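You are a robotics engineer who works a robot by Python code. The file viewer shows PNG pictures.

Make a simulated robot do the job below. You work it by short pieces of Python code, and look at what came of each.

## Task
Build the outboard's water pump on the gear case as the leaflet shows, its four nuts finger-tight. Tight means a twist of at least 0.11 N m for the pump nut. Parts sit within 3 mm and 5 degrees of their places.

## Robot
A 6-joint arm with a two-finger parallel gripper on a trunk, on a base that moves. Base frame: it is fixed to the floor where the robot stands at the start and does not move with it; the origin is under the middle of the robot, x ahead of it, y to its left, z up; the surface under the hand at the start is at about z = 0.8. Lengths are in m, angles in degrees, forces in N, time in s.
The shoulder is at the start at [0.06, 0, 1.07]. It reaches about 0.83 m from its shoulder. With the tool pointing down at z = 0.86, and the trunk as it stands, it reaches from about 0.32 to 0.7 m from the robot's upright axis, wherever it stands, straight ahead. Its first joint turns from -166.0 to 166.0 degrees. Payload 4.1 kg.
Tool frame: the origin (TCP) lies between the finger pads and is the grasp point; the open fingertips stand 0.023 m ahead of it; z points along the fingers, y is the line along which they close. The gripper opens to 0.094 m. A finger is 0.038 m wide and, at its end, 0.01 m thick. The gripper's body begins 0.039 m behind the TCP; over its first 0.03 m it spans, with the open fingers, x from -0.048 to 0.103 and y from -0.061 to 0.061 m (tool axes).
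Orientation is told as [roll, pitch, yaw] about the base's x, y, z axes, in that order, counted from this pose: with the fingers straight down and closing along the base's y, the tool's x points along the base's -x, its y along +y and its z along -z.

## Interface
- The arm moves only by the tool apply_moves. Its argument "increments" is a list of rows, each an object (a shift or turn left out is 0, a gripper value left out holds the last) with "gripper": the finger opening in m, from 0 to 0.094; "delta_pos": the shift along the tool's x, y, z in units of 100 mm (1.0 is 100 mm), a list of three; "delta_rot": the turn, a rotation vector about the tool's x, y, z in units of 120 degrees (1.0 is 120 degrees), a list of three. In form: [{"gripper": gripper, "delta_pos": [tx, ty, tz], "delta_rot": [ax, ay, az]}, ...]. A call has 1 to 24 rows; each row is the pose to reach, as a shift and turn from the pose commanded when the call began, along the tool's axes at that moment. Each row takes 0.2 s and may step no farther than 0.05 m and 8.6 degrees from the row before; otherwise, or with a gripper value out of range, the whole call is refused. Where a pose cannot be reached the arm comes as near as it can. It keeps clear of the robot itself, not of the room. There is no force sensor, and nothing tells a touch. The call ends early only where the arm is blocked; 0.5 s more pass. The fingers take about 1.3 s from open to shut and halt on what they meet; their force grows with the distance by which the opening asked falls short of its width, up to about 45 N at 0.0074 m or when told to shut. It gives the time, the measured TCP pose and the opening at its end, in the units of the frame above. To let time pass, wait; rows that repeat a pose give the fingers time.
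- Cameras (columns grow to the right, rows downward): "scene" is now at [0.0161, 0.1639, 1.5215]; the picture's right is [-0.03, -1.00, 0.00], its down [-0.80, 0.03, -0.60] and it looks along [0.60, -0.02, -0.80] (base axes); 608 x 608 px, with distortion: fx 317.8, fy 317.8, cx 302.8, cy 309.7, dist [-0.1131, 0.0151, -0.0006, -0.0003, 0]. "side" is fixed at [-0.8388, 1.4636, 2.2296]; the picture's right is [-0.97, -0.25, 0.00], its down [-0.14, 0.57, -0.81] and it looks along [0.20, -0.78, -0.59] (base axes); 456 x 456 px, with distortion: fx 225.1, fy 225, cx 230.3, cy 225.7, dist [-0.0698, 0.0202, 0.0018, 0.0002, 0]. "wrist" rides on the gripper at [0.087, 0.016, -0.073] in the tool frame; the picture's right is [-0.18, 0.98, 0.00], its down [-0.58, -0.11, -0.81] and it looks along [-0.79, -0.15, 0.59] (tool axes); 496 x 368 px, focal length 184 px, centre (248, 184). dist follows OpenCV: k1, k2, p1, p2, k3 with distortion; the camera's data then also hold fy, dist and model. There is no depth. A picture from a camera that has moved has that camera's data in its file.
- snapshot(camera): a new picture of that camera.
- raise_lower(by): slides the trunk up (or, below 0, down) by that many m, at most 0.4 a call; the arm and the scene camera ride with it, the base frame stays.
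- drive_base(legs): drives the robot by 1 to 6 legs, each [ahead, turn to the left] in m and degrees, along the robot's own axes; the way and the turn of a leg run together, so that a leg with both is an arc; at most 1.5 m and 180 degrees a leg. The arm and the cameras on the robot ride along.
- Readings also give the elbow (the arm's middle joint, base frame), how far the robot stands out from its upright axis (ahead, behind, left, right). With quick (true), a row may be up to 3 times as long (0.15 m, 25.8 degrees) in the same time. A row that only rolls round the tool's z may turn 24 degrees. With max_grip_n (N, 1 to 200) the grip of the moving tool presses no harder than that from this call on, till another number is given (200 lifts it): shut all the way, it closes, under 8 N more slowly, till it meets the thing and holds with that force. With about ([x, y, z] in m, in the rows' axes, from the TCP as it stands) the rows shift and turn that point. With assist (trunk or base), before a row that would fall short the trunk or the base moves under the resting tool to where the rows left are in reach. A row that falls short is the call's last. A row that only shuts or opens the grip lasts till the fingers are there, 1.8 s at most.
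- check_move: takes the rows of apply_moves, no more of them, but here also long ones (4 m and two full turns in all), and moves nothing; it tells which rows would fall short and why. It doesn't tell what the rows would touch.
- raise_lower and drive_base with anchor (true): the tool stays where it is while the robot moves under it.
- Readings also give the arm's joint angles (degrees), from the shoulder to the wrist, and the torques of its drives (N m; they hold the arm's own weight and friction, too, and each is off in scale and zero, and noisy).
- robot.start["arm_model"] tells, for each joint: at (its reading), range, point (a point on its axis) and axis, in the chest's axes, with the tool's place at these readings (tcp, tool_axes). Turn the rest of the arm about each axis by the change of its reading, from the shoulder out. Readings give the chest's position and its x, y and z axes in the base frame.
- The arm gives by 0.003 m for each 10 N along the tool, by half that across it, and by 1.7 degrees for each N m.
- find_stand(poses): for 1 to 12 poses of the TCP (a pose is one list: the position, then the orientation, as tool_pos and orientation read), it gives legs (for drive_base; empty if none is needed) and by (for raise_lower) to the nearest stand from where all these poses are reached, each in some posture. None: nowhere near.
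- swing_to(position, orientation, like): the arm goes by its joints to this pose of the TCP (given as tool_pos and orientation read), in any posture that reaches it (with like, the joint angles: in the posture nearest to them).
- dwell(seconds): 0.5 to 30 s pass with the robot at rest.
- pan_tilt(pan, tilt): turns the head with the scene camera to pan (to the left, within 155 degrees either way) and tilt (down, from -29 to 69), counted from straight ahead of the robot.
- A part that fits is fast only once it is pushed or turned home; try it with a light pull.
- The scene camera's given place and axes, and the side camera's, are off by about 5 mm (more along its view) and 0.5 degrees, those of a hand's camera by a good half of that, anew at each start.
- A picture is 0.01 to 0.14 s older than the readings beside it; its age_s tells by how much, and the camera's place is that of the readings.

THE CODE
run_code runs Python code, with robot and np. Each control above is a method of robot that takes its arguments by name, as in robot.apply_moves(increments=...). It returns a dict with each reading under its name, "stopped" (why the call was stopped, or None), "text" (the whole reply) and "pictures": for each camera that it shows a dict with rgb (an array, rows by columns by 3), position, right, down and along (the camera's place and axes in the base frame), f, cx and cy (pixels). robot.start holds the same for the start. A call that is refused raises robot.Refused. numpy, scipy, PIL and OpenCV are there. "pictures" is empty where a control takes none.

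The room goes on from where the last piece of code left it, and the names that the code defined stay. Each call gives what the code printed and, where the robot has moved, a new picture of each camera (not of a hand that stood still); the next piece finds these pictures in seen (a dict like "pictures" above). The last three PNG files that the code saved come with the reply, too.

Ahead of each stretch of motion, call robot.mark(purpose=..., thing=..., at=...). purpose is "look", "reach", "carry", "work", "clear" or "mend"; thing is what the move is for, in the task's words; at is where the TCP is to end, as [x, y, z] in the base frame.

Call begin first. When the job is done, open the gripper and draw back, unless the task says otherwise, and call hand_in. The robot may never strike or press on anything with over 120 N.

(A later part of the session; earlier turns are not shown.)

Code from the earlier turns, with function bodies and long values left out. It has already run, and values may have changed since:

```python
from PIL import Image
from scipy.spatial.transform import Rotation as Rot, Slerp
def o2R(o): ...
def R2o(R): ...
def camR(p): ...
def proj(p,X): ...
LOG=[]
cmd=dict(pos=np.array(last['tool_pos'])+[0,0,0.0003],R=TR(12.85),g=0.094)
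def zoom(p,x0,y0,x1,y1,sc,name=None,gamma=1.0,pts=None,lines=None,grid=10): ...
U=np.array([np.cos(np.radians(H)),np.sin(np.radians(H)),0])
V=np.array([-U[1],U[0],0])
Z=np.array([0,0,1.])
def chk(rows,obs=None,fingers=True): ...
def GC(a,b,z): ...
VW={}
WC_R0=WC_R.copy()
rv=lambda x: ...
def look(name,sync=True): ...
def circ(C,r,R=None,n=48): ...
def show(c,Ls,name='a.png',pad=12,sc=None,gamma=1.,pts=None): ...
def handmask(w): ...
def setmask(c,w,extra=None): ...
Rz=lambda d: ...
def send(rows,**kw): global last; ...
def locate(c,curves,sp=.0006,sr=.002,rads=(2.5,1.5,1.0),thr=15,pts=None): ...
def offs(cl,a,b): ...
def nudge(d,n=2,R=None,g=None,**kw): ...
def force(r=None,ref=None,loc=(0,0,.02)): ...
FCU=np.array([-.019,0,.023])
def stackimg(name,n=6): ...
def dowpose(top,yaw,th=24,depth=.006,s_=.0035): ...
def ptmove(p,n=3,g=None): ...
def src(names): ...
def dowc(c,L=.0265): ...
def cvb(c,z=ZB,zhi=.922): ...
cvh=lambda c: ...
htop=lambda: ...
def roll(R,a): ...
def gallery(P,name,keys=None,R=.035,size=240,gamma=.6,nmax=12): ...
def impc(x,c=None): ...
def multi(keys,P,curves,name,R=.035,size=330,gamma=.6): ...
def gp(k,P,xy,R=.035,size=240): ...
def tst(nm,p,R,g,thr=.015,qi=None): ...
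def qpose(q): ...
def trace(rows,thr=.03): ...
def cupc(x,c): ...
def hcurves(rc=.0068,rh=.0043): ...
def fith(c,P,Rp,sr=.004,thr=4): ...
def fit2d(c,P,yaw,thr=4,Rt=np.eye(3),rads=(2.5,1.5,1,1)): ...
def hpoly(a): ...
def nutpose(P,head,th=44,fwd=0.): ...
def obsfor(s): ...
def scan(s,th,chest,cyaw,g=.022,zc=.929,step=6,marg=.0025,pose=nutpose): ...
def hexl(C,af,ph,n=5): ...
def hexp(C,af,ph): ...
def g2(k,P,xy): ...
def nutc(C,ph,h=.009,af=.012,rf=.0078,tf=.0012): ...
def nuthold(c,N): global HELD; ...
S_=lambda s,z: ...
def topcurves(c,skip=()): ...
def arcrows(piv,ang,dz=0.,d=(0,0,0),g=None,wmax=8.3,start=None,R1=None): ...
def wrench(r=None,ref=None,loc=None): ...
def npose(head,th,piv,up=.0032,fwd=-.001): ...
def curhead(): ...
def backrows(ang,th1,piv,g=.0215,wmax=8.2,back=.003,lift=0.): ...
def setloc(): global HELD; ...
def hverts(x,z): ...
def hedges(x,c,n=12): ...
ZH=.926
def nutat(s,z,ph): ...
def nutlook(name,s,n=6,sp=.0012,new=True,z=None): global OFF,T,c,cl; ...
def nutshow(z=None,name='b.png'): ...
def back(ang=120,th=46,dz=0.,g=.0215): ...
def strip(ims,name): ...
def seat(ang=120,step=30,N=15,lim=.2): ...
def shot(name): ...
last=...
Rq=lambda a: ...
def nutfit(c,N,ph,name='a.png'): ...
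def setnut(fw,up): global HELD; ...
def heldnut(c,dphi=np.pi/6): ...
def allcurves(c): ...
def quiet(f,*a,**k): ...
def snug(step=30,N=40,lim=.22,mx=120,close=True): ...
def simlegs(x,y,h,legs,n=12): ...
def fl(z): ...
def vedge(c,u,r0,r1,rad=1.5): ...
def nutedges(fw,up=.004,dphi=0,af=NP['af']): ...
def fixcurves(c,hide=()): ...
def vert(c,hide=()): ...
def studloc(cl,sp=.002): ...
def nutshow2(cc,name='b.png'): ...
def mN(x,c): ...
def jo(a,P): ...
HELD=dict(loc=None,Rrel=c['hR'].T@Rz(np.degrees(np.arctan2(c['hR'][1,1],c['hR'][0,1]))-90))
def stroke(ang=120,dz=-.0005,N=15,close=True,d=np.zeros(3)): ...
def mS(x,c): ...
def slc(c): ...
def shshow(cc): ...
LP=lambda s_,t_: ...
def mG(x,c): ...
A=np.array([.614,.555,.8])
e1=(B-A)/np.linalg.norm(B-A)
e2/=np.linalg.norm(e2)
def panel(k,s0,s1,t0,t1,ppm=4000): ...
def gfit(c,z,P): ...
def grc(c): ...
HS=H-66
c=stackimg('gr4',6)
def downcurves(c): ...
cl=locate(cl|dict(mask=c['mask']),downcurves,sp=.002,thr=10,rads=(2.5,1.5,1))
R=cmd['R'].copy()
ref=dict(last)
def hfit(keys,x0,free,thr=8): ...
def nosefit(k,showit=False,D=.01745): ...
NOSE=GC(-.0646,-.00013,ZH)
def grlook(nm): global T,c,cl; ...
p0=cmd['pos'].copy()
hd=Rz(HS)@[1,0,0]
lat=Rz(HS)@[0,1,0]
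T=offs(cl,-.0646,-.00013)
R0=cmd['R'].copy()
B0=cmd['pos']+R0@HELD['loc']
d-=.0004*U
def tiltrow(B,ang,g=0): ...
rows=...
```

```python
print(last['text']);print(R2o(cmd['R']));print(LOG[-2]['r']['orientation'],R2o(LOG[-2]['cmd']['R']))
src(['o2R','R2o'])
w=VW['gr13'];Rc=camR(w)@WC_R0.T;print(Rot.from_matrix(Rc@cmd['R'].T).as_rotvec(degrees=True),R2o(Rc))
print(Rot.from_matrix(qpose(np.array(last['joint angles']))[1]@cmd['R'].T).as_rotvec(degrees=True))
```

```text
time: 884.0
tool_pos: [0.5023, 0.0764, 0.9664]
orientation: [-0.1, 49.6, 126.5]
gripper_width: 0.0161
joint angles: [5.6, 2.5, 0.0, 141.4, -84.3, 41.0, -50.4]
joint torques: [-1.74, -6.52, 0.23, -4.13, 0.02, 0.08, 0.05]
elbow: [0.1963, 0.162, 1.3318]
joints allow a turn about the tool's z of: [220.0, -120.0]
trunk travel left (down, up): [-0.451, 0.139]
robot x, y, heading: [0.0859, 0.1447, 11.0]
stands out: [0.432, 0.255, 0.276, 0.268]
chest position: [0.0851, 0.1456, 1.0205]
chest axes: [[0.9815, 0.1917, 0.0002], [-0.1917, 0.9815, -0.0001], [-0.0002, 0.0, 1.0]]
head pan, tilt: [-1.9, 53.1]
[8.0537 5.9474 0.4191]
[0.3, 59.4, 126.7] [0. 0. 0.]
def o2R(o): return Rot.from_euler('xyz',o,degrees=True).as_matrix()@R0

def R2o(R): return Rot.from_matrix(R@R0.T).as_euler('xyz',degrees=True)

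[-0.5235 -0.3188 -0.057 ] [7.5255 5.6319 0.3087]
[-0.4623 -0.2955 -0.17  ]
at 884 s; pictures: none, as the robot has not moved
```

```python
RS=R0.copy();R0=np.diag([-1.,1,-1]);print(R2o(cmd['R']),last['orientation'])
def tiltrow(B,ang,g=0): Rt=rv(np.radians(ang)*lat)@RS;return (B-Rt@HELD['loc'],Rt,g)
force(ref=ref,loc=HELD['loc']);grlook('gr13');nosefit('gr13')
show(cl,downcurves(cl)+[(L,1) for L in grc(cl)],'a.png',pad=10,gamma=.55)
```

```text
[ -0.0133  49.0468 126.6219] [-0.1, 49.6, 126.5]
force U,V,Z [ 1.3 -2.8  3.7] tau res [-0.92  2.31  1.67  0.48 -0.56 -0.02]
look gr13 true-cmd mm [1.5 0.8 2.6] deg [-0.47 -0.35 -0.06]
locate d mm [-0.93  0.42  2.08] deg [ 0.03 -0.02  0.01] n 91 med px 0.27 sd [0.28 0.16 0.49]
held point z 0.9282  off mm U -0.06 V 0.40
gr13 [(32, np.float64(17.73), np.float64(0.09)), (33, np.float64(18.0), np.float64(0.1))] hole rel model [-0.98 -0.14] grommet rel hole [0.91 0.54] z 0.9282
show a.png origin 102 94 sc 4
at 884 s; pictures: b.png, a.png
```

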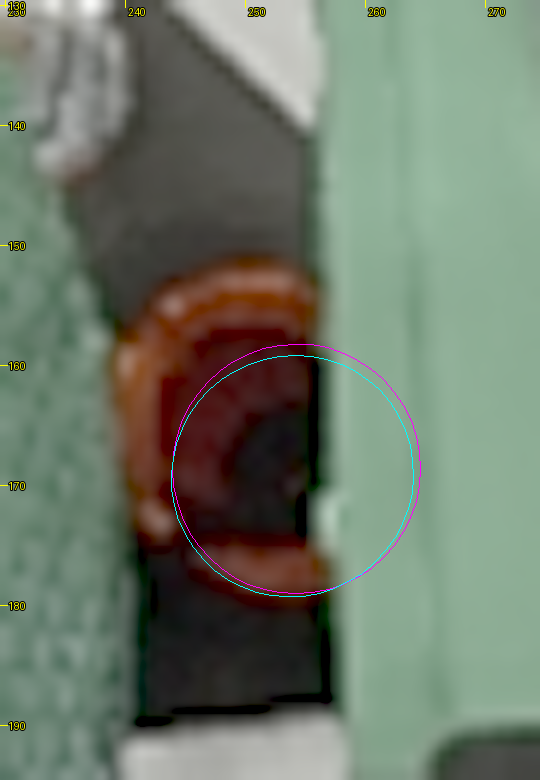

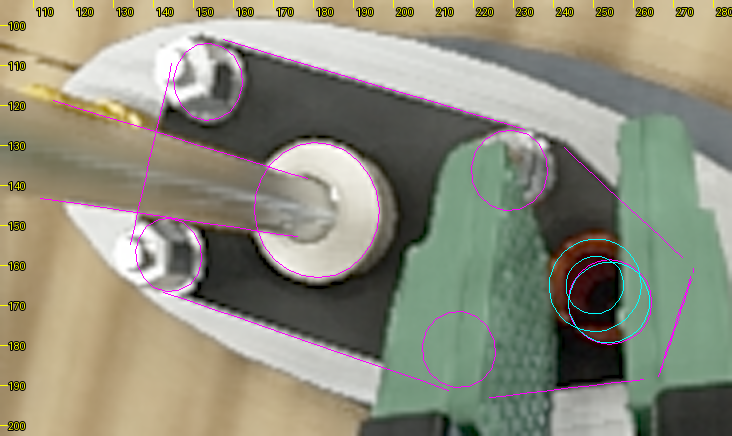

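```python
p0=cmd['pos'].copy();R=cmd['R'].copy()
send([(p0-a*.003*hd+b*Z,R,0) for a,b in((.2,.0008),(.45,.0008),(.7,.0005),(1,0),(1,-.0006))]);force(ref=ref,loc=HELD['loc'])
grlook('gr14');nosefit('gr14');print(htop())
```

```text
t 885.1 cmd [0.4991 0.077  0.9636] err mm [1.4 0.3 1.5] deg [-0.6 -0.4  0.1] w 0.0161 tau [-2.6, -5.65, -0.12, -4.05, 0.23, -0.39, 0.16] chest z 1.0204 stopped None
force U,V,Z [ 0.8 -5.   4.9] tau res [-1.78  3.13  1.7   0.68 -1.04  0.09]
look gr14 true-cmd mm [ 1.1 -0.3  2. ] deg [-0.67 -0.39  0.  ]
locate d mm [-0.68  0.93  0.57] deg [ 0.05 -0.02 -0.06] n 89 med px 0.24 sd [0.26 0.15 0.48]
held point z 0.9255  off mm U -1.59 V 2.50
gr14 [(32, np.float64(17.42), np.float64(0.1)), (32, np.float64(17.65), np.float64(0.06))] hole rel model [-0.2  -0.12] grommet rel hole [-1.4   2.63] z 0.9255
[0.5022 0.0749 0.9245]
at 885 s; pictures: scene, wrist, side, b.png
```

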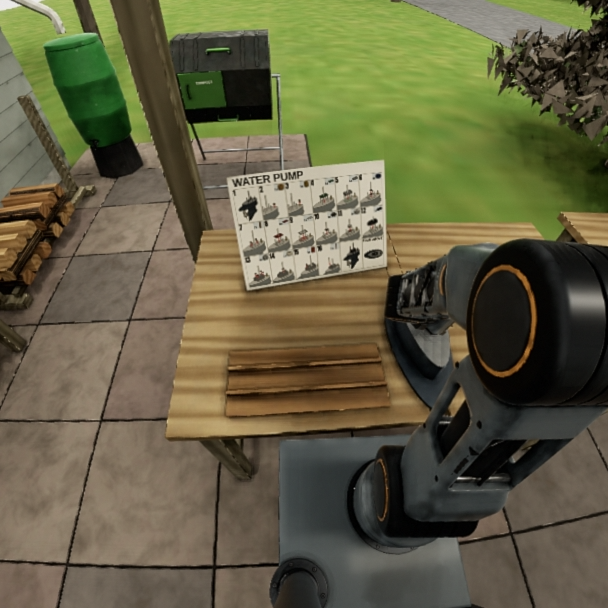

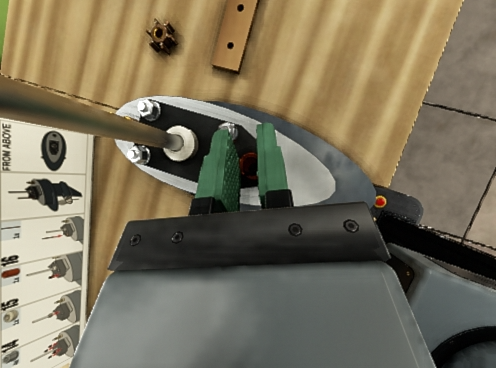

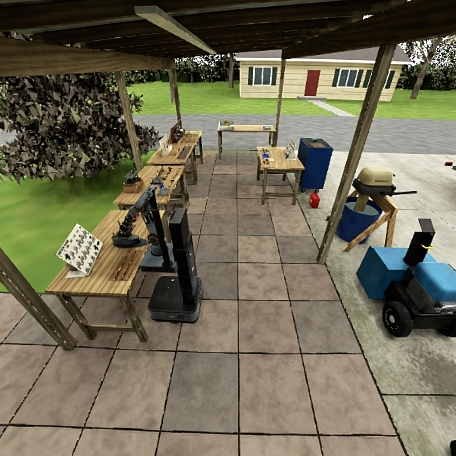

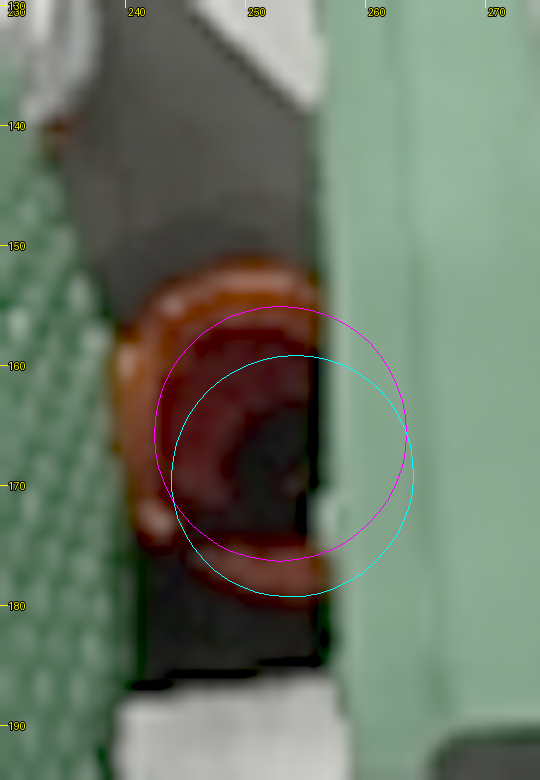

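```python
p0=cmd['pos'].copy()
send([(p0+a*.0042*hd+b*Z,R,0) for a,b in((.2,.0002),(.4,.0002),(.6,0),(.8,-.0002),(1,-.0004))]);force(ref=ref,loc=HELD['loc'])
grlook('gr15');nosefit('gr15');print(htop())
```

```text
t 886.4 cmd [0.5016 0.0736 0.9632] err mm [0.  1.6 2.2] deg [-0. -0. -0.] w 0.0161 tau [-0.21, -6.08, -0.26, -5.4, -0.4, 0.46, 0.1] chest z 1.0203 stopped None
force U,V,Z [-2.6  3.6  6.2] tau res [ 0.61  2.76  0.38  0.05 -0.18  0.03]
look gr15 true-cmd mm [-0.2  1.6  2.1] deg [-0.11 -0.02  0.03]
locate d mm [-0.58  0.78  0.82] deg [ 0.06 -0.01  0.05] n 90 med px 0.26 sd [0.25 0.16 0.45]
held point z 0.9255  off mm U -0.77 V 1.06
gr15 [(32, np.float64(17.57), np.float64(0.14)), (31, np.float64(17.74), np.float64(0.12))] hole rel model [-0.48 -0.09] grommet rel hole [-0.3   1.16] z 0.9255
[0.503  0.0733 0.9247]
at 886 s; pictures: scene, wrist, side, b.png
```

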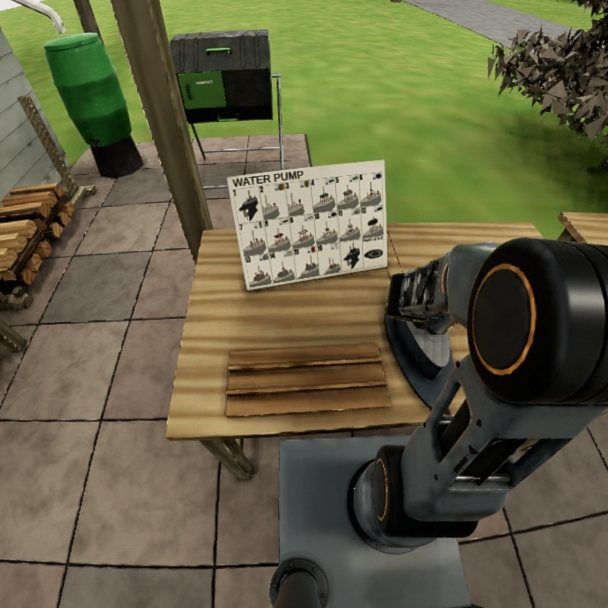

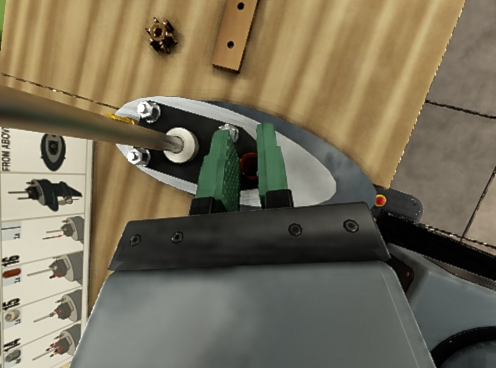

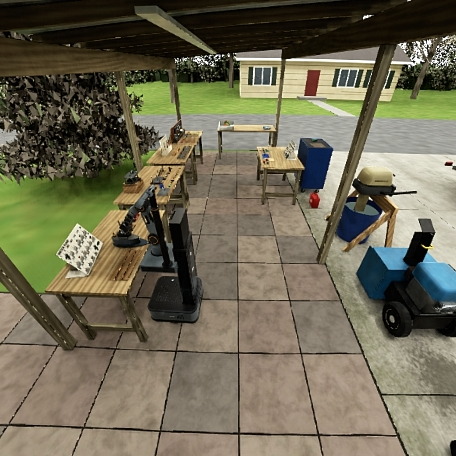

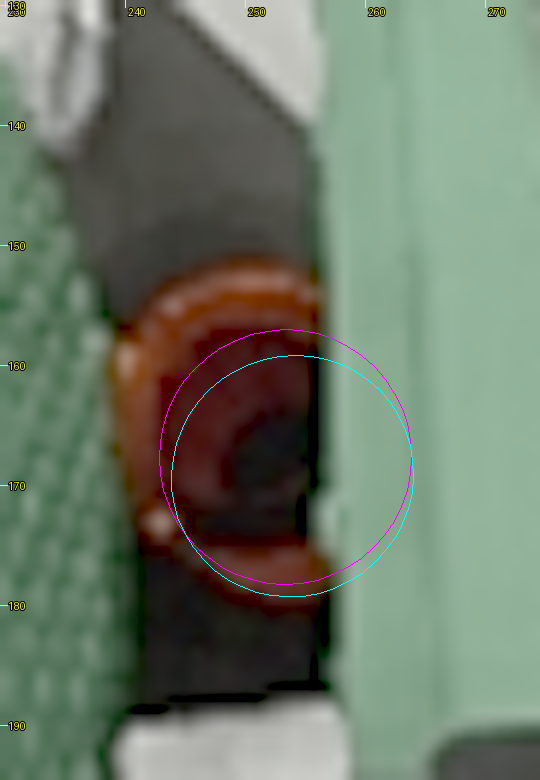

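```python
B1=cmd['pos']+cmd['R']@HELD['loc']
rows=[tiltrow(B1+a*.0008*hd+b*Z,t) for a,b,t in((.6,.0002,8.5),(1,.0002,6),(1,0,3.5),(1,-.0003,1),(1,-.0006,-1),(1,-.001,-2.3))]
assert chk([(p,R,.017) for p,R,g in rows]);send(rows);force(ref=ref,loc=HELD['loc'])
grlook('gr16');nosefit('gr16');print(htop())
```

```text
rows 6 ik 0 q end [  0.8   7.1   0.  144.9 -98.5  52.7 -32. ] max step 4.2 clear {'shaft': (0.0346, 'finger', 0), 'studs': (0.0123, 'finger', 2), 'stack': (0.0073, 'finger', 5), 'nuts': (0.0094, 'finger', 5), 'sling': (0.0317, 'finger', 0)}
t 888.0 cmd [0.4969 0.0799 0.9607] err mm [ 0.1  1.1 -0.3] deg [-0.1 -0.1 -0.1] w 0.0161 tau [-1.44, -8.83, -0.19, -5.17, -0.47, 0.85, 0.04] chest z 1.0204 stopped None
force U,V,Z [ 0.4 -1.7 -0.9] tau res [-0.62  0.66 -0.07 -0.02 -0.04 -0.03]
look gr16 true-cmd mm [-0.   0.7  0.4] deg [-0.22 -0.14 -0.12]
locate d mm [ 0.04  1.09 -0.07] deg [-0.01 -0.01  0.03] n 91 med px 0.28 sd [0.35 0.15 0.5 ]
held point z 0.9219  off mm U 0.22 V -0.57
gr16 [(30, np.float64(17.4), np.float64(0.1)), (34, np.float64(17.43), np.float64(0.05))] hole rel model [ 0.08 -0.02] grommet rel hole [ 0.14 -0.55] z 0.9219
[0.5036 0.0721 0.9212]
at 888 s; pictures: scene, wrist, side, b.png
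```

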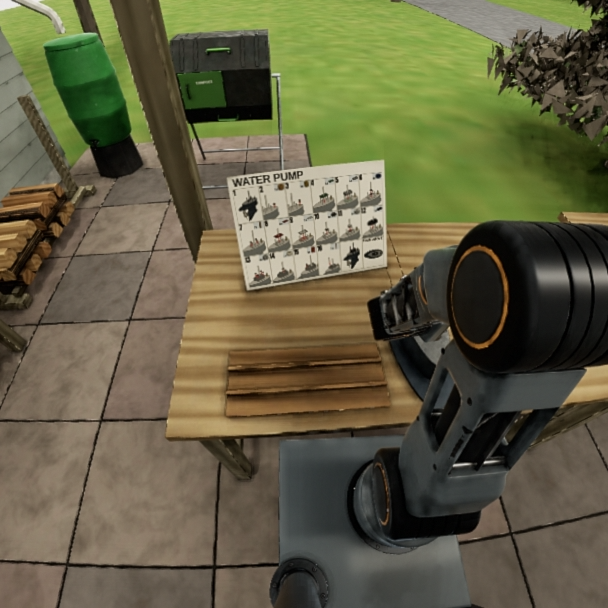

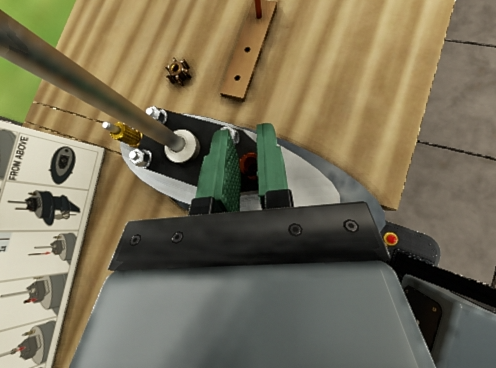

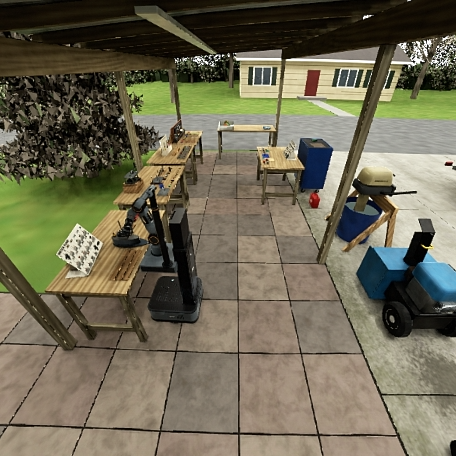

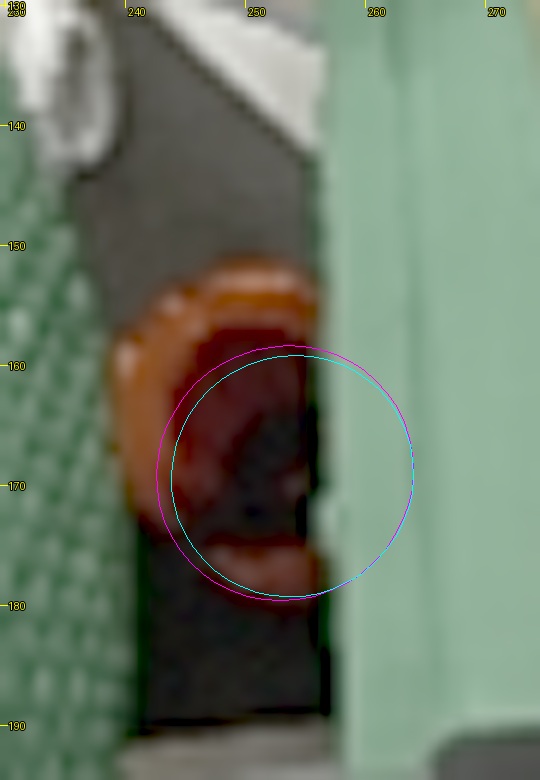

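```python
robot.mark(purpose='carry',thing='grommet into the housing',at=list(cmd['pos']-.0055*Z))
nudge(-.0055*Z+.0003*V,4);force(ref=ref,loc=HELD['loc'])
grlook('gr17');print(htop(),'corner',cl['hp']+cl['hR']@FCU)
```

```text
t 889.0 cmd [0.4969 0.0802 0.9552] err mm [0.1 2.1 1.3] deg [-0.2 -0.  -0.2] w 0.0161 tau [-1.93, -8.42, -0.06, -5.41, -0.68, 0.52, 0.15] chest z 1.0204 stopped None
force U,V,Z [-1.7 -2.   0.6] tau res [-1.11  1.26 -0.39 -0.24 -0.38  0.08]
look gr17 true-cmd mm [-0.5  1.7  1.4] deg [-0.21 -0.06 -0.21]
locate d mm [ 0.92 -0.15  0.09] deg [ 0.    0.   -0.06] n 86 med px 0.28 sd [0.31 0.14 0.46]
held point z 0.9176  off mm U 0.50 V -0.53
[0.5036 0.0734 0.9173] corner [0.5039 0.0727 0.9291]
at 889 s; pictures: scene, wrist, side, b.png
```

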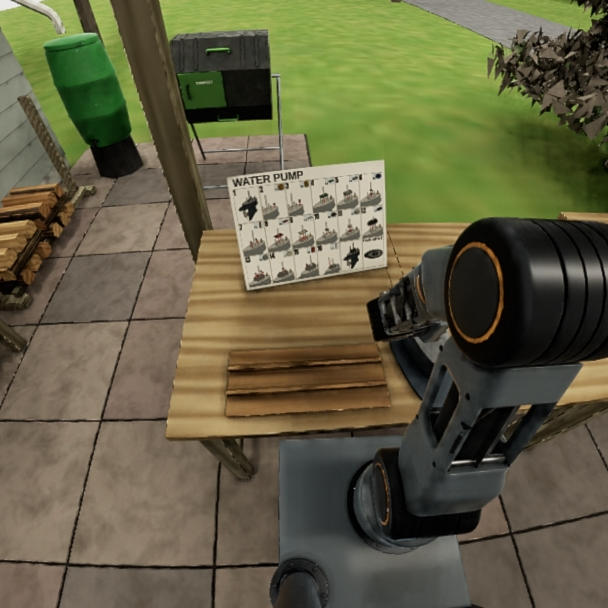

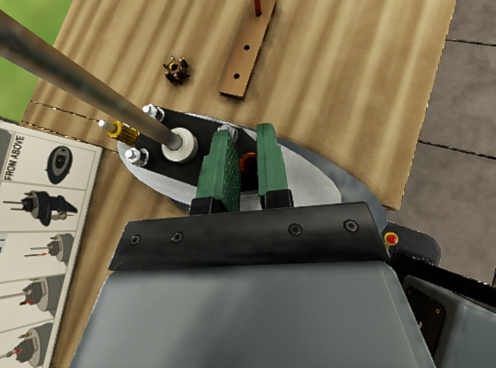

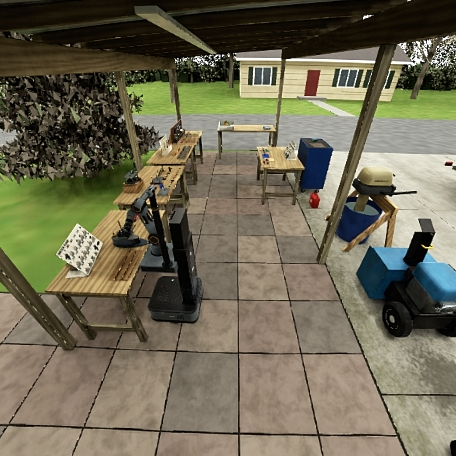

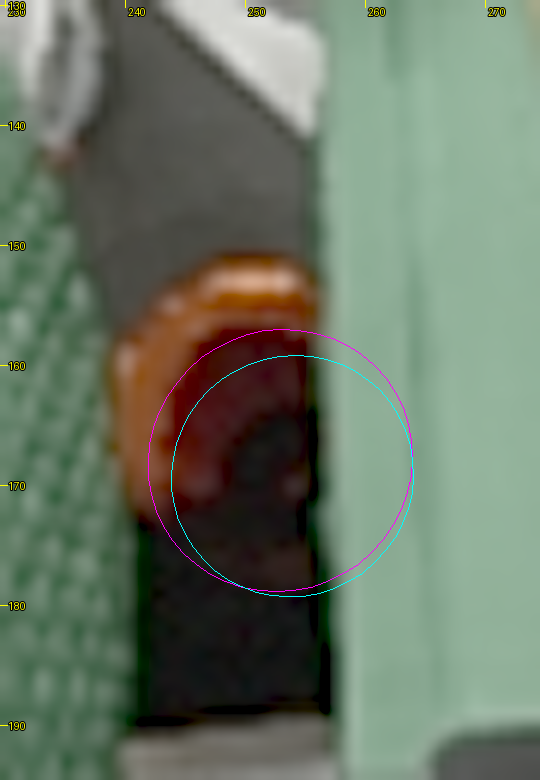

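```python
p0=cmd['pos'].copy();R=cmd['R'].copy()
robot.mark(purpose='work',thing='grommet, to push it home',at=list(p0-.003*Z))
send([(p0,R,.022),(p0,R,.022),(p0+.005*Z,R,.022),(p0+.012*Z,R,.022),(p0+.014*Z,R,.022)]);ref=dict(last);force()
c=look('gr18',sync=False);c=stackimg('gr18',6);setmask(c,last['gripper_width'],[circ(NOSE+.005*Z,.011)])
cl=locate(c,downcurves,sp=.002,thr=10,rads=(4,2.5,1.5,1));print('corner',cl['hp']+cl['hR']@FCU)
zoom(cl,232,145,272,190,16,'b.png',gamma=.45,lines=[(proj(cl,circ(NOSE,.0088)),0),(proj(cl,circ(NOSE+.006*Z,.0086)),1)])
zoom(cl,232,145,272,190,16,'a.png',gamma=.45)
```

```text
t 890.8 cmd [0.4969 0.0802 0.9692] err mm [2.2 2.  0.5] deg [-0.1 -0.1  0.4] w 0.0221 tau [-1.67, -8.24, -0.08, -5.19, -0.4, 0.97, 0.15] chest z 1.0203 stopped None
force U,V,Z [ 1.6 -2.2 -2.3] tau res [-0.61  0.63  0.17 -0.07  0.27  0.04]
look gr18 true-cmd mm [1.7 1.8 1.1] deg [-0.17 -0.1   0.35]
locate d mm [-0.98  0.21  0.62] deg [ 0.02 -0.03 -0.08] n 93 med px 0.25 sd [0.28 0.14 0.44]
corner [0.5043 0.0732 0.9433]
at 891 s; pictures: scene, wrist, side, b.png, a.png
```

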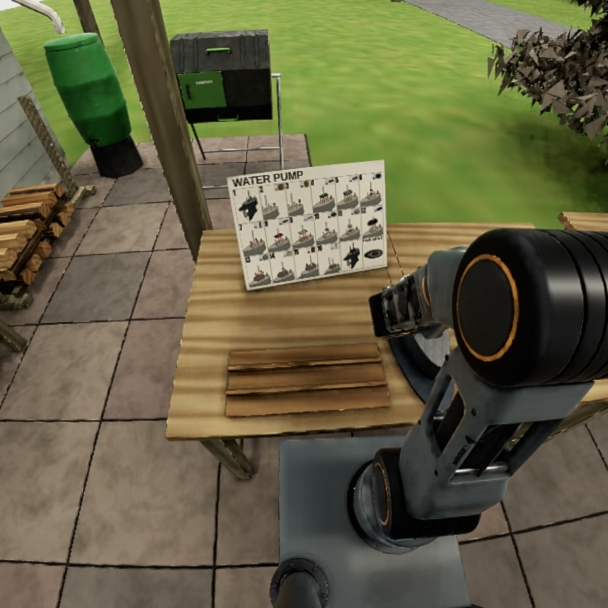

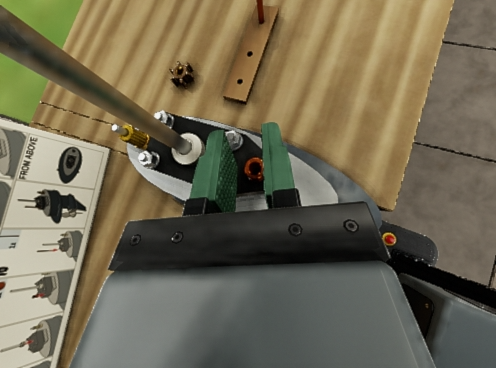

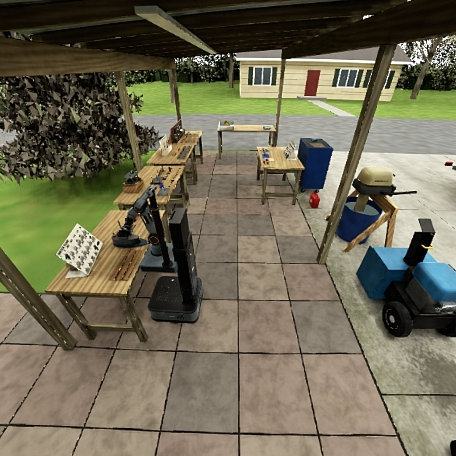

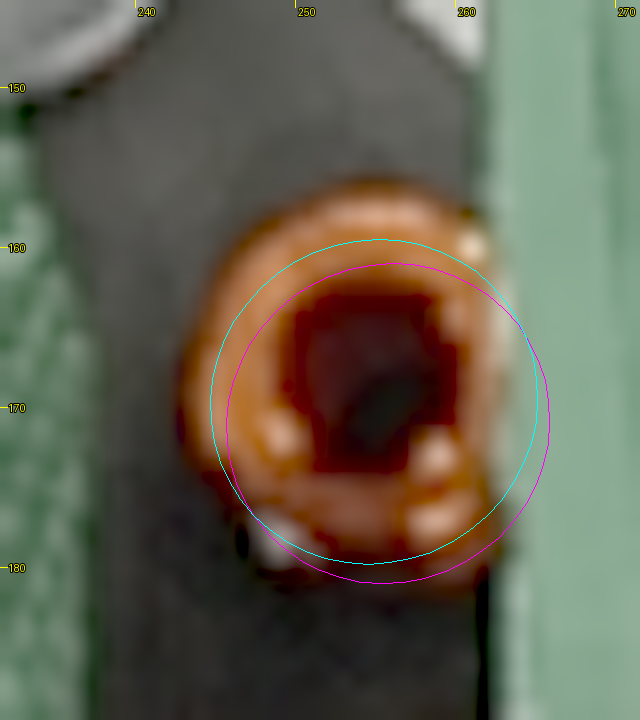

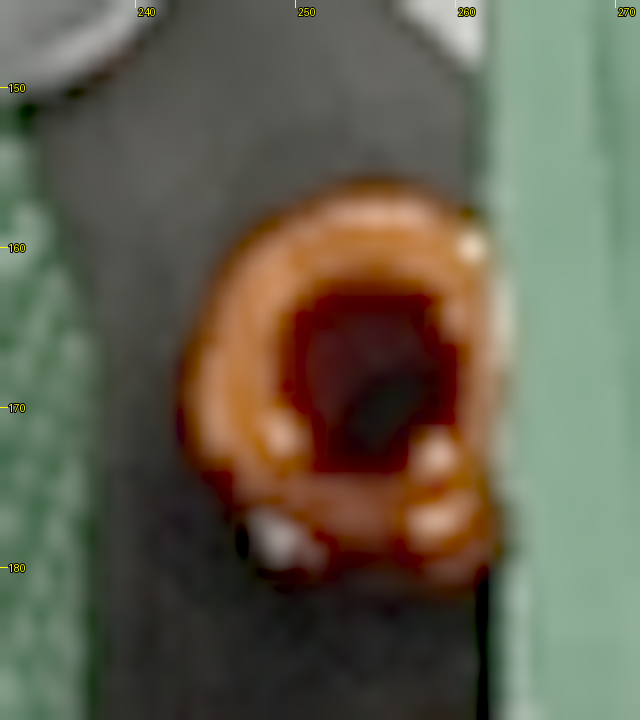

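```python
p0=cmd['pos']-.0005*U
send([(p0,R,0),(p0,R,0)],max_grip_n=30)
cu=lambda:np.array(last['tool_pos'])+o2R(last['orientation'])@FCU
ref=dict(last);force(loc=FCU);print(last['gripper_width'],cu())
nudge(-.008*Z,4);F=force(ref=ref,loc=FCU);print('   corner',cu())
for i in range(3):
    if F[2]>14: break
    nudge(-.003*Z,2);F=force(ref=ref,loc=FCU);print('   corner',cu())
```

```text
t 892.3 cmd [0.4964 0.08   0.9692] err mm [2.6 2.3 0.4] deg [-0.2 -0.2  0.5] w 0.0001 tau [-1.09, -8.5, -0.02, -5.34, -0.5, 0.91, 0.12] chest z 1.0203 stopped None
force U,V,Z [-0.1  0.3 -0.9] tau res [-0.03  0.37  0.02 -0.17  0.21  0.01]
0.0001 [0.5058 0.0734 0.9419]
t 893.4 cmd [0.4964 0.08   0.9612] err mm [1.3 0.9 1.9] deg [-0.3 -0.3  0.3] w 0.0001 tau [-1.41, -6.32, -0.13, -3.75, -0.14, 0.03, 0.15] chest z 1.0205 stopped None
force U,V,Z [-0.4 -0.6  5.9] tau res [-0.32  2.44  1.45  0.34 -0.9   0.03]
   corner [0.5045 0.0719 0.9355]
t 894.0 cmd [0.4964 0.08   0.9582] err mm [0.4 0.2 5.4] deg [-0.6 -0.5  0.2] w 0.0001 tau [-2.15, -2.88, 0.08, -1.61, 0.47, -1.54, 0.17] chest z 1.0222 stopped None
force U,V,Z [-0.8 -2.5 15.1] tau res [-1.06  5.93  3.55  0.95 -2.47  0.05]
   corner [0.5037 0.0711 0.936 ]
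at 894 s; pictures: scene, wrist, side
```

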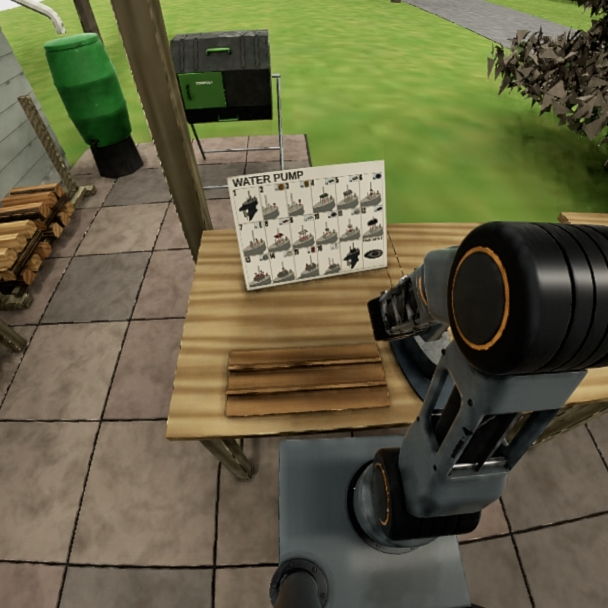

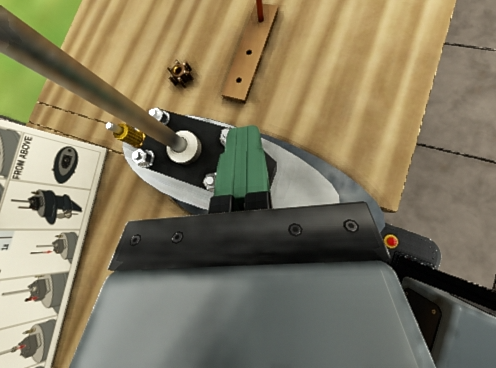

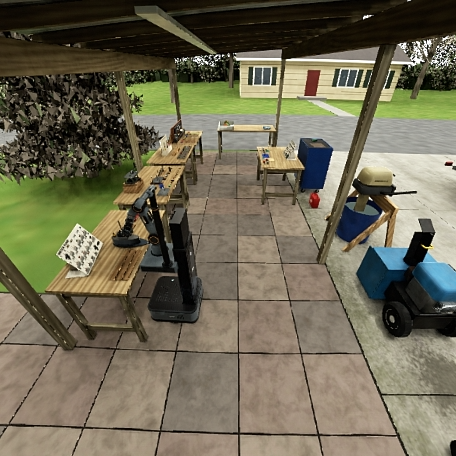

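```python
def best(Pt,n=4):
    out=[]
    for k,w in VW.items():
        cc=w.get('cal') if isinstance(w,dict) else None
        if cc is None: continue
        if (Pt-cc['position'])@cc['along']<.03: continue
        uv=proj(cc,Pt)
        if 10<uv[0]<486 and 8<uv[1]<360 and handmask(.03)[int(uv[1]),int(uv[0])]==0: out.append((round(np.linalg.norm(proj(cc,Pt+.01*e1)-uv)*np.linalg.norm(proj(cc,Pt+.01*e2)-uv)),k))
    out.sort(reverse=True);return out[:n]
I=Image.new('RGB',(3*480,3*400))
for j,(s0,t0) in enumerate([(.243,.018),(.308,.060),(.170,.018)]):
    b=best(A+(s0+.014)*e1+(t0+.016)*e2,3);print(b)
    for i,(_,k) in enumerate(b):
        im=np.array(panel(k,s0,s0+.04,t0,t0+.0333,12000)).astype(float);I.paste(Image.fromarray((np.clip(im/255,0,1)**.7*255).astype(np.uint8)),(i*480,j*400))
I.save('a.png')
```

```text
[(214, 'h2'), (140, 'n21'), (131, 'h1')]
[(281, 'A1'), (112, 'd8'), (112, 'd7')]
[(486, 'n2c'), (451, 'n2b'), (321, 'n2a')]
at 894 s; pictures: a.png
```

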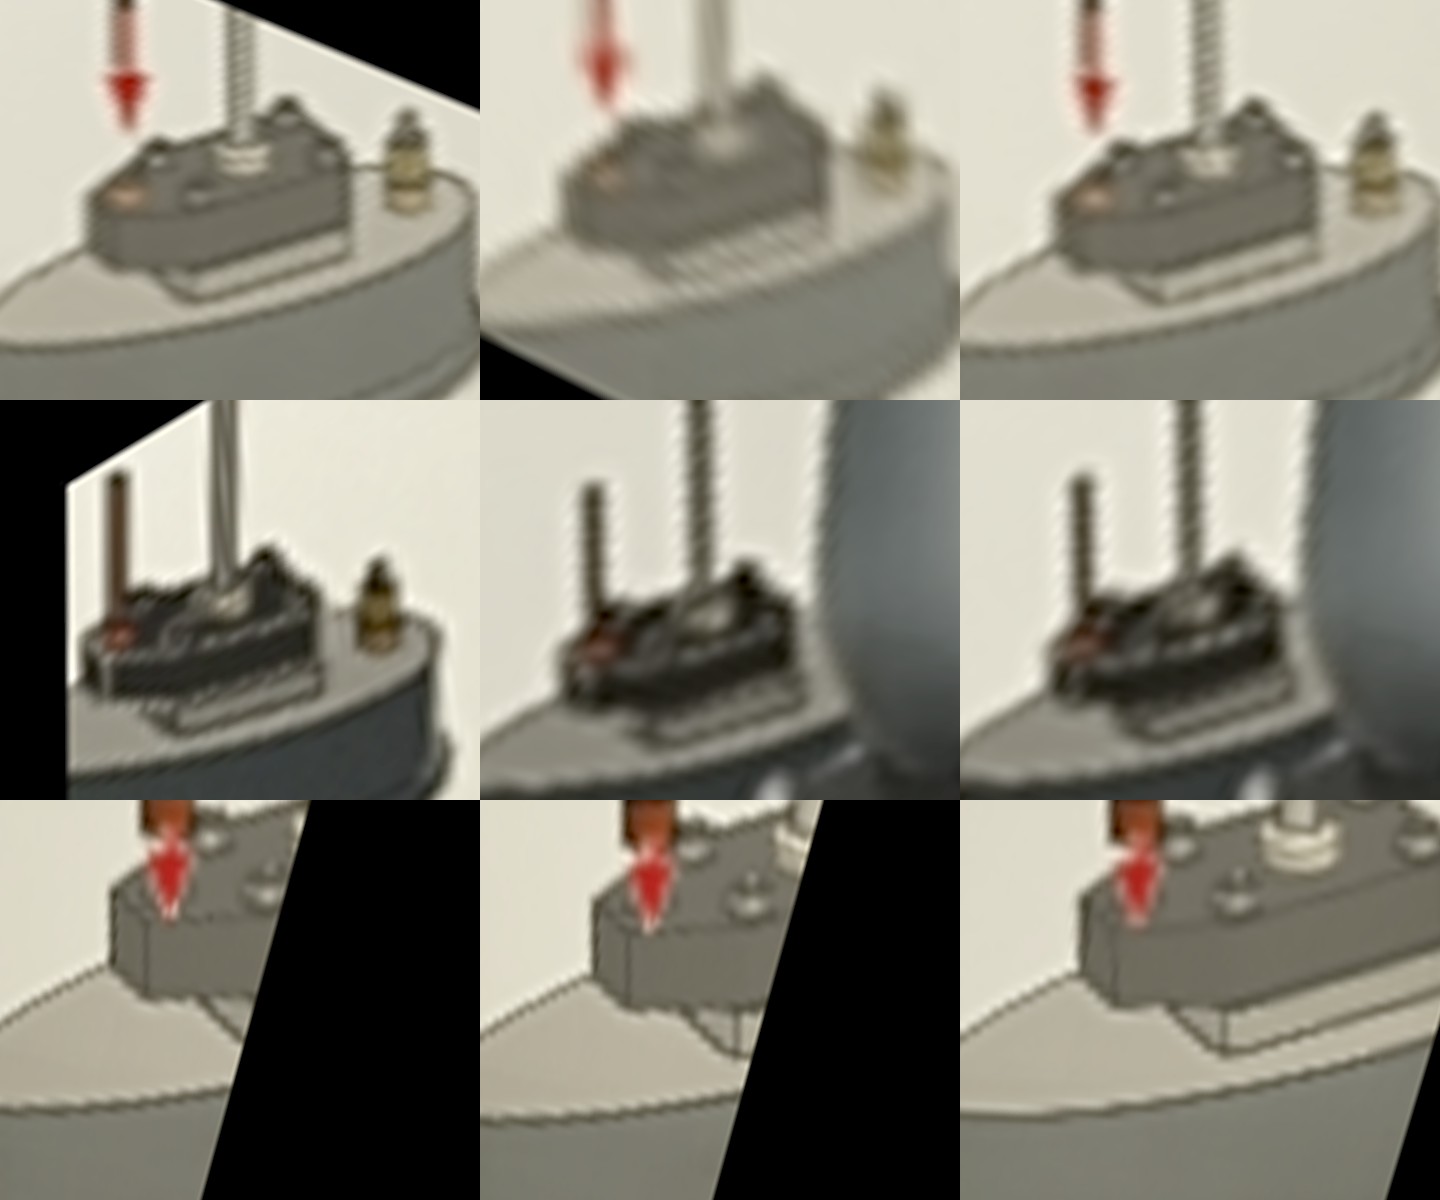

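```python
for i,L in enumerate(LOG[:160]):
    r=L['r'];F=quiet(force,r)
    if F[2]>5: print(i,r['time'],'tool z',r['tool_pos'][2],'cmd z %.4f'%L['cmd']['pos'][2],'w',r['gripper_width'],'F',F.round(0))
```

```text
16 28.4 tool z 0.9016 cmd z 0.8999 w 0.021 F [-5.  0. 11.]
17 29.5 tool z 0.9017 cmd z 0.8999 w 0.0351 F [-6.  0. 10.]
24 41.2 tool z 0.9192 cmd z 0.9164 w 0.0178 F [-3.  4. 10.]
60 106.5 tool z 0.9195 cmd z 0.9140 w 0.0143 F [ 2.  1. 10.]
71 126.8 tool z 0.925 cmd z 0.9174 w 0.0149 F [ 0. -2. 13.]
76 168.7 tool z 0.836 cmd z 0.8331 w 0.0196 F [3. 0. 6.]
77 169.8 tool z 0.8349 cmd z 0.8331 w 0.0068 F [ 3. -4.  6.]
78 170.6 tool z 0.8338 cmd z 0.8331 w 0.0153 F [3. 4. 5.]
96 198.2 tool z 0.9109 cmd z 0.9128 w 0.0068 F [-1. -2.  6.]
97 199.0 tool z 0.9106 cmd z 0.9088 w 0.0068 F [-3.  1. 13.]
147 296.3 tool z 0.9404 cmd z 0.9385 w 0.0575 F [-0. -1.  9.]
at 894 s; pictures: none, as the robot has not moved
```

```python
for i in range(3):
    z0=cu()[2];nudge(-.003*Z,2);F=force(ref=ref,loc=FCU);print('   corner',cu())
    if F[2]>36 or cu()[2]<z0-.002: break
c=look('gr19',sync=False);c=stackimg('gr19',4);setmask(c,0,[])
cl=locate(c,downcurves,sp=.002,thr=10,rads=(4,2.5,1.5,1));print('corner',cl['hp']+cl['hR']@FCU,(cl['hp']+cl['hR']@FCU-NOSE)@Rz(HS))
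```

```text
t 894.6 cmd [0.4964 0.08   0.9552] err mm [0.6 2.4 5.6] deg [-0.7 -0.9  0.4] w 0.0001 tau [-2.44, 0.29, -0.15, 0.53, 1.06, -2.85, 0.17] chest z 1.0223 stopped None
force U,V,Z [-0.7 -3.2 23.5] tau res [-1.35  9.18  5.66  1.54 -3.79  0.05]
   corner [0.5041 0.0732 0.9333]
look gr19 true-cmd mm [0.3 1.9 6.4] deg [-0.67 -0.94  0.29]
locate d mm [ 0.66 -0.32 -0.04] deg [-0.09 -0.02 -0.  ] n 88 med px 0.23 sd [0.2  0.16 0.32]
corner [0.5045 0.0725 0.9342] [0.0013 0.0006 0.0082]
at 895 s; pictures: scene, wrist, side
```

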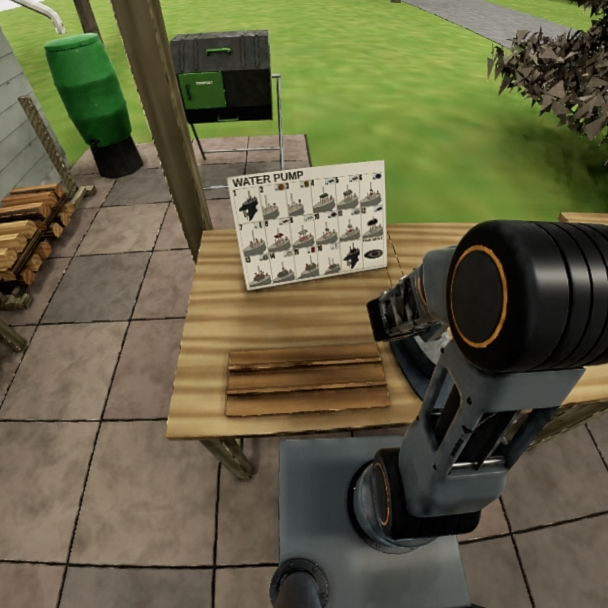

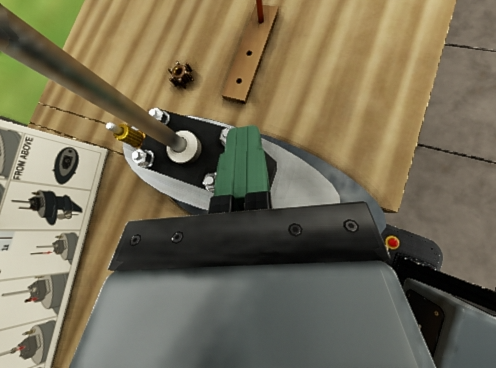

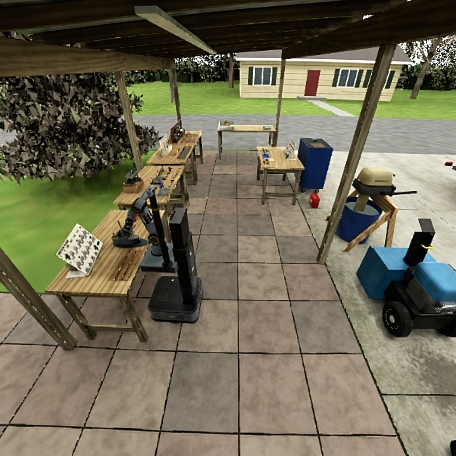

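```python
def cz(nm):
    global c,cl
    c=look(nm,sync=False);c=stackimg(nm,3);setmask(c,0,[])
    cl=quiet(locate,c,downcurves,sp=.002,thr=10,rads=(4,2.5,1.5,1));C=cl['hp']+cl['hR']@FCU;print('   corner by camera',C,((C-NOSE)@Rz(HS)*1000).round(1));return C
for i in range(2):
    nudge(-.003*Z-.0003*V,2);F=force(ref=ref,loc=FCU);C=cz('gr2%d'%i)
    if F[2]>38 or C[2]<.9315: break
```

```text
t 895.2 cmd [0.4964 0.0798 0.9522] err mm [0.4 2.6 8.2] deg [-1.  -1.3  0.4] w 0.0001 tau [-1.49, 2.28, 0.03, 2.67, 1.65, -3.27, 0.11] chest z 1.0222 stopped None
force U,V,Z [ 1.1 -1.2 28.7] tau res [-0.4  11.21  7.78  2.12 -4.22 -0.01]
look gr20 true-cmd mm [0.1 1.5 9.1] deg [-1.03 -1.27  0.28]
   corner by camera [0.5045 0.0725 0.934 ] [1.3 0.6 8. ]
t 895.8 cmd [0.4965 0.0795 0.9492] err mm [ 0.4  1.8 11.8] deg [-1.2 -1.5  0.2] w 0.0001 tau [-1.81, 5.01, 0.13, 3.51, 1.91, -4.64, 0.16] chest z 1.0224 stopped None
force U,V,Z [-1.6 -0.7 37.2] tau res [-0.72 14.02  8.58  2.38 -5.6   0.04]
look gr21 true-cmd mm [ 0.3  1.2 11.9] deg [-1.21 -1.44  0.25]
   corner by camera [0.5045 0.0725 0.9336] [1.2 0.6 7.6]
at 896 s; pictures: scene, wrist, side
```

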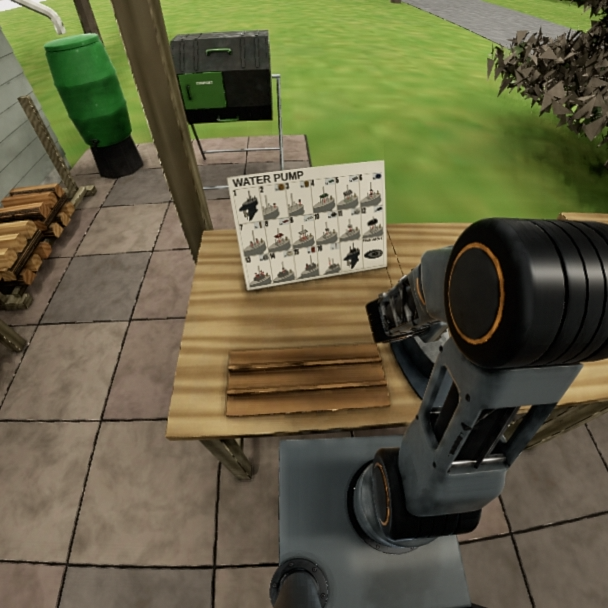

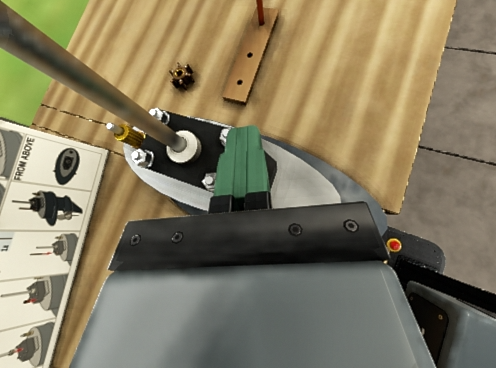

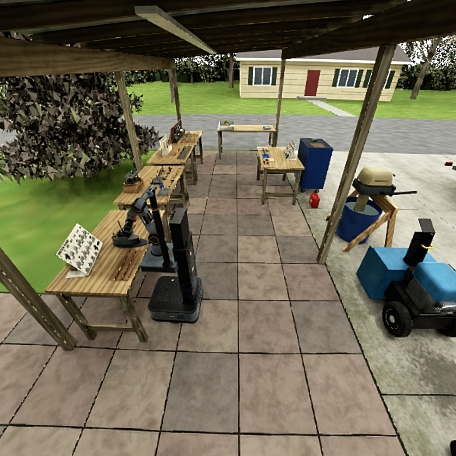

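```python
p0=cmd['pos'].copy()
send([(p0+b*Z+a*.0006*V,R,g) for a,b,g in((.5,.006,0),(1,.013,0),(1,.019,0),(1,.024,.022),(1,.026,.022))]);force()
I=Image.new('RGB',(3*500,2*450))
for i,(k,s0,t0) in enumerate([('h2',.246,.027),('h1',.246,.027),('A1',.311,.066)]):
    im=np.array(panel(k,s0,s0+.02,t0,t0+.018,25000)).astype(float)[:450,:500];I.paste(Image.fromarray((np.clip(im/255,0,1)**.7*255).astype(np.uint8)),(i*500,0))
    d=np.clip((im[...,0]-(im[...,1]+im[...,2])/2)*5,0,255);I.paste(Image.fromarray(d.astype(np.uint8)).convert('RGB'),(i*500,450))
I.save('a.png')
c=look('gr22',sync=False);c=stackimg('gr22',6);setmask(c,last['gripper_width'],[circ(NOSE+.005*Z,.011)])
cl=locate(c,downcurves,sp=.002,thr=10,rads=(4,2.5,1.5,1));print('corner',cl['hp']+cl['hR']@FCU)
zoom(cl,232,145,272,190,16,'b.png',gamma=.45,lines=[(proj(cl,circ(NOSE,.0088)),0),(proj(cl,circ(NOSE+.009*Z,.0086)),1)])
```

```text
t 897.2 cmd [0.4964 0.08   0.9752] err mm [ 0.7  2.3 -0.2] deg [-0.2  0.   0. ] w 0.0219 tau [-1.25, -8.37, 0.12, -5.47, -0.47, 0.86, 0.08] chest z 1.0213 stopped None
force U,V,Z [ 0.3 -0.5 -1.2] tau res [-0.19  0.26 -0.   -0.12  0.17 -0.03]
look gr22 true-cmd mm [0.3 1.2 0.4] deg [-0.23  0.07 -0.08]
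locate d mm [-0.13  0.6   0.64] deg [ 0.06 -0.06 -0.11] n 92 med px 0.33 sd [0.3  0.15 0.5 ]
corner [0.5032 0.0729 0.9486]
at 897 s; pictures: scene, wrist, side, a.png, b.png
```

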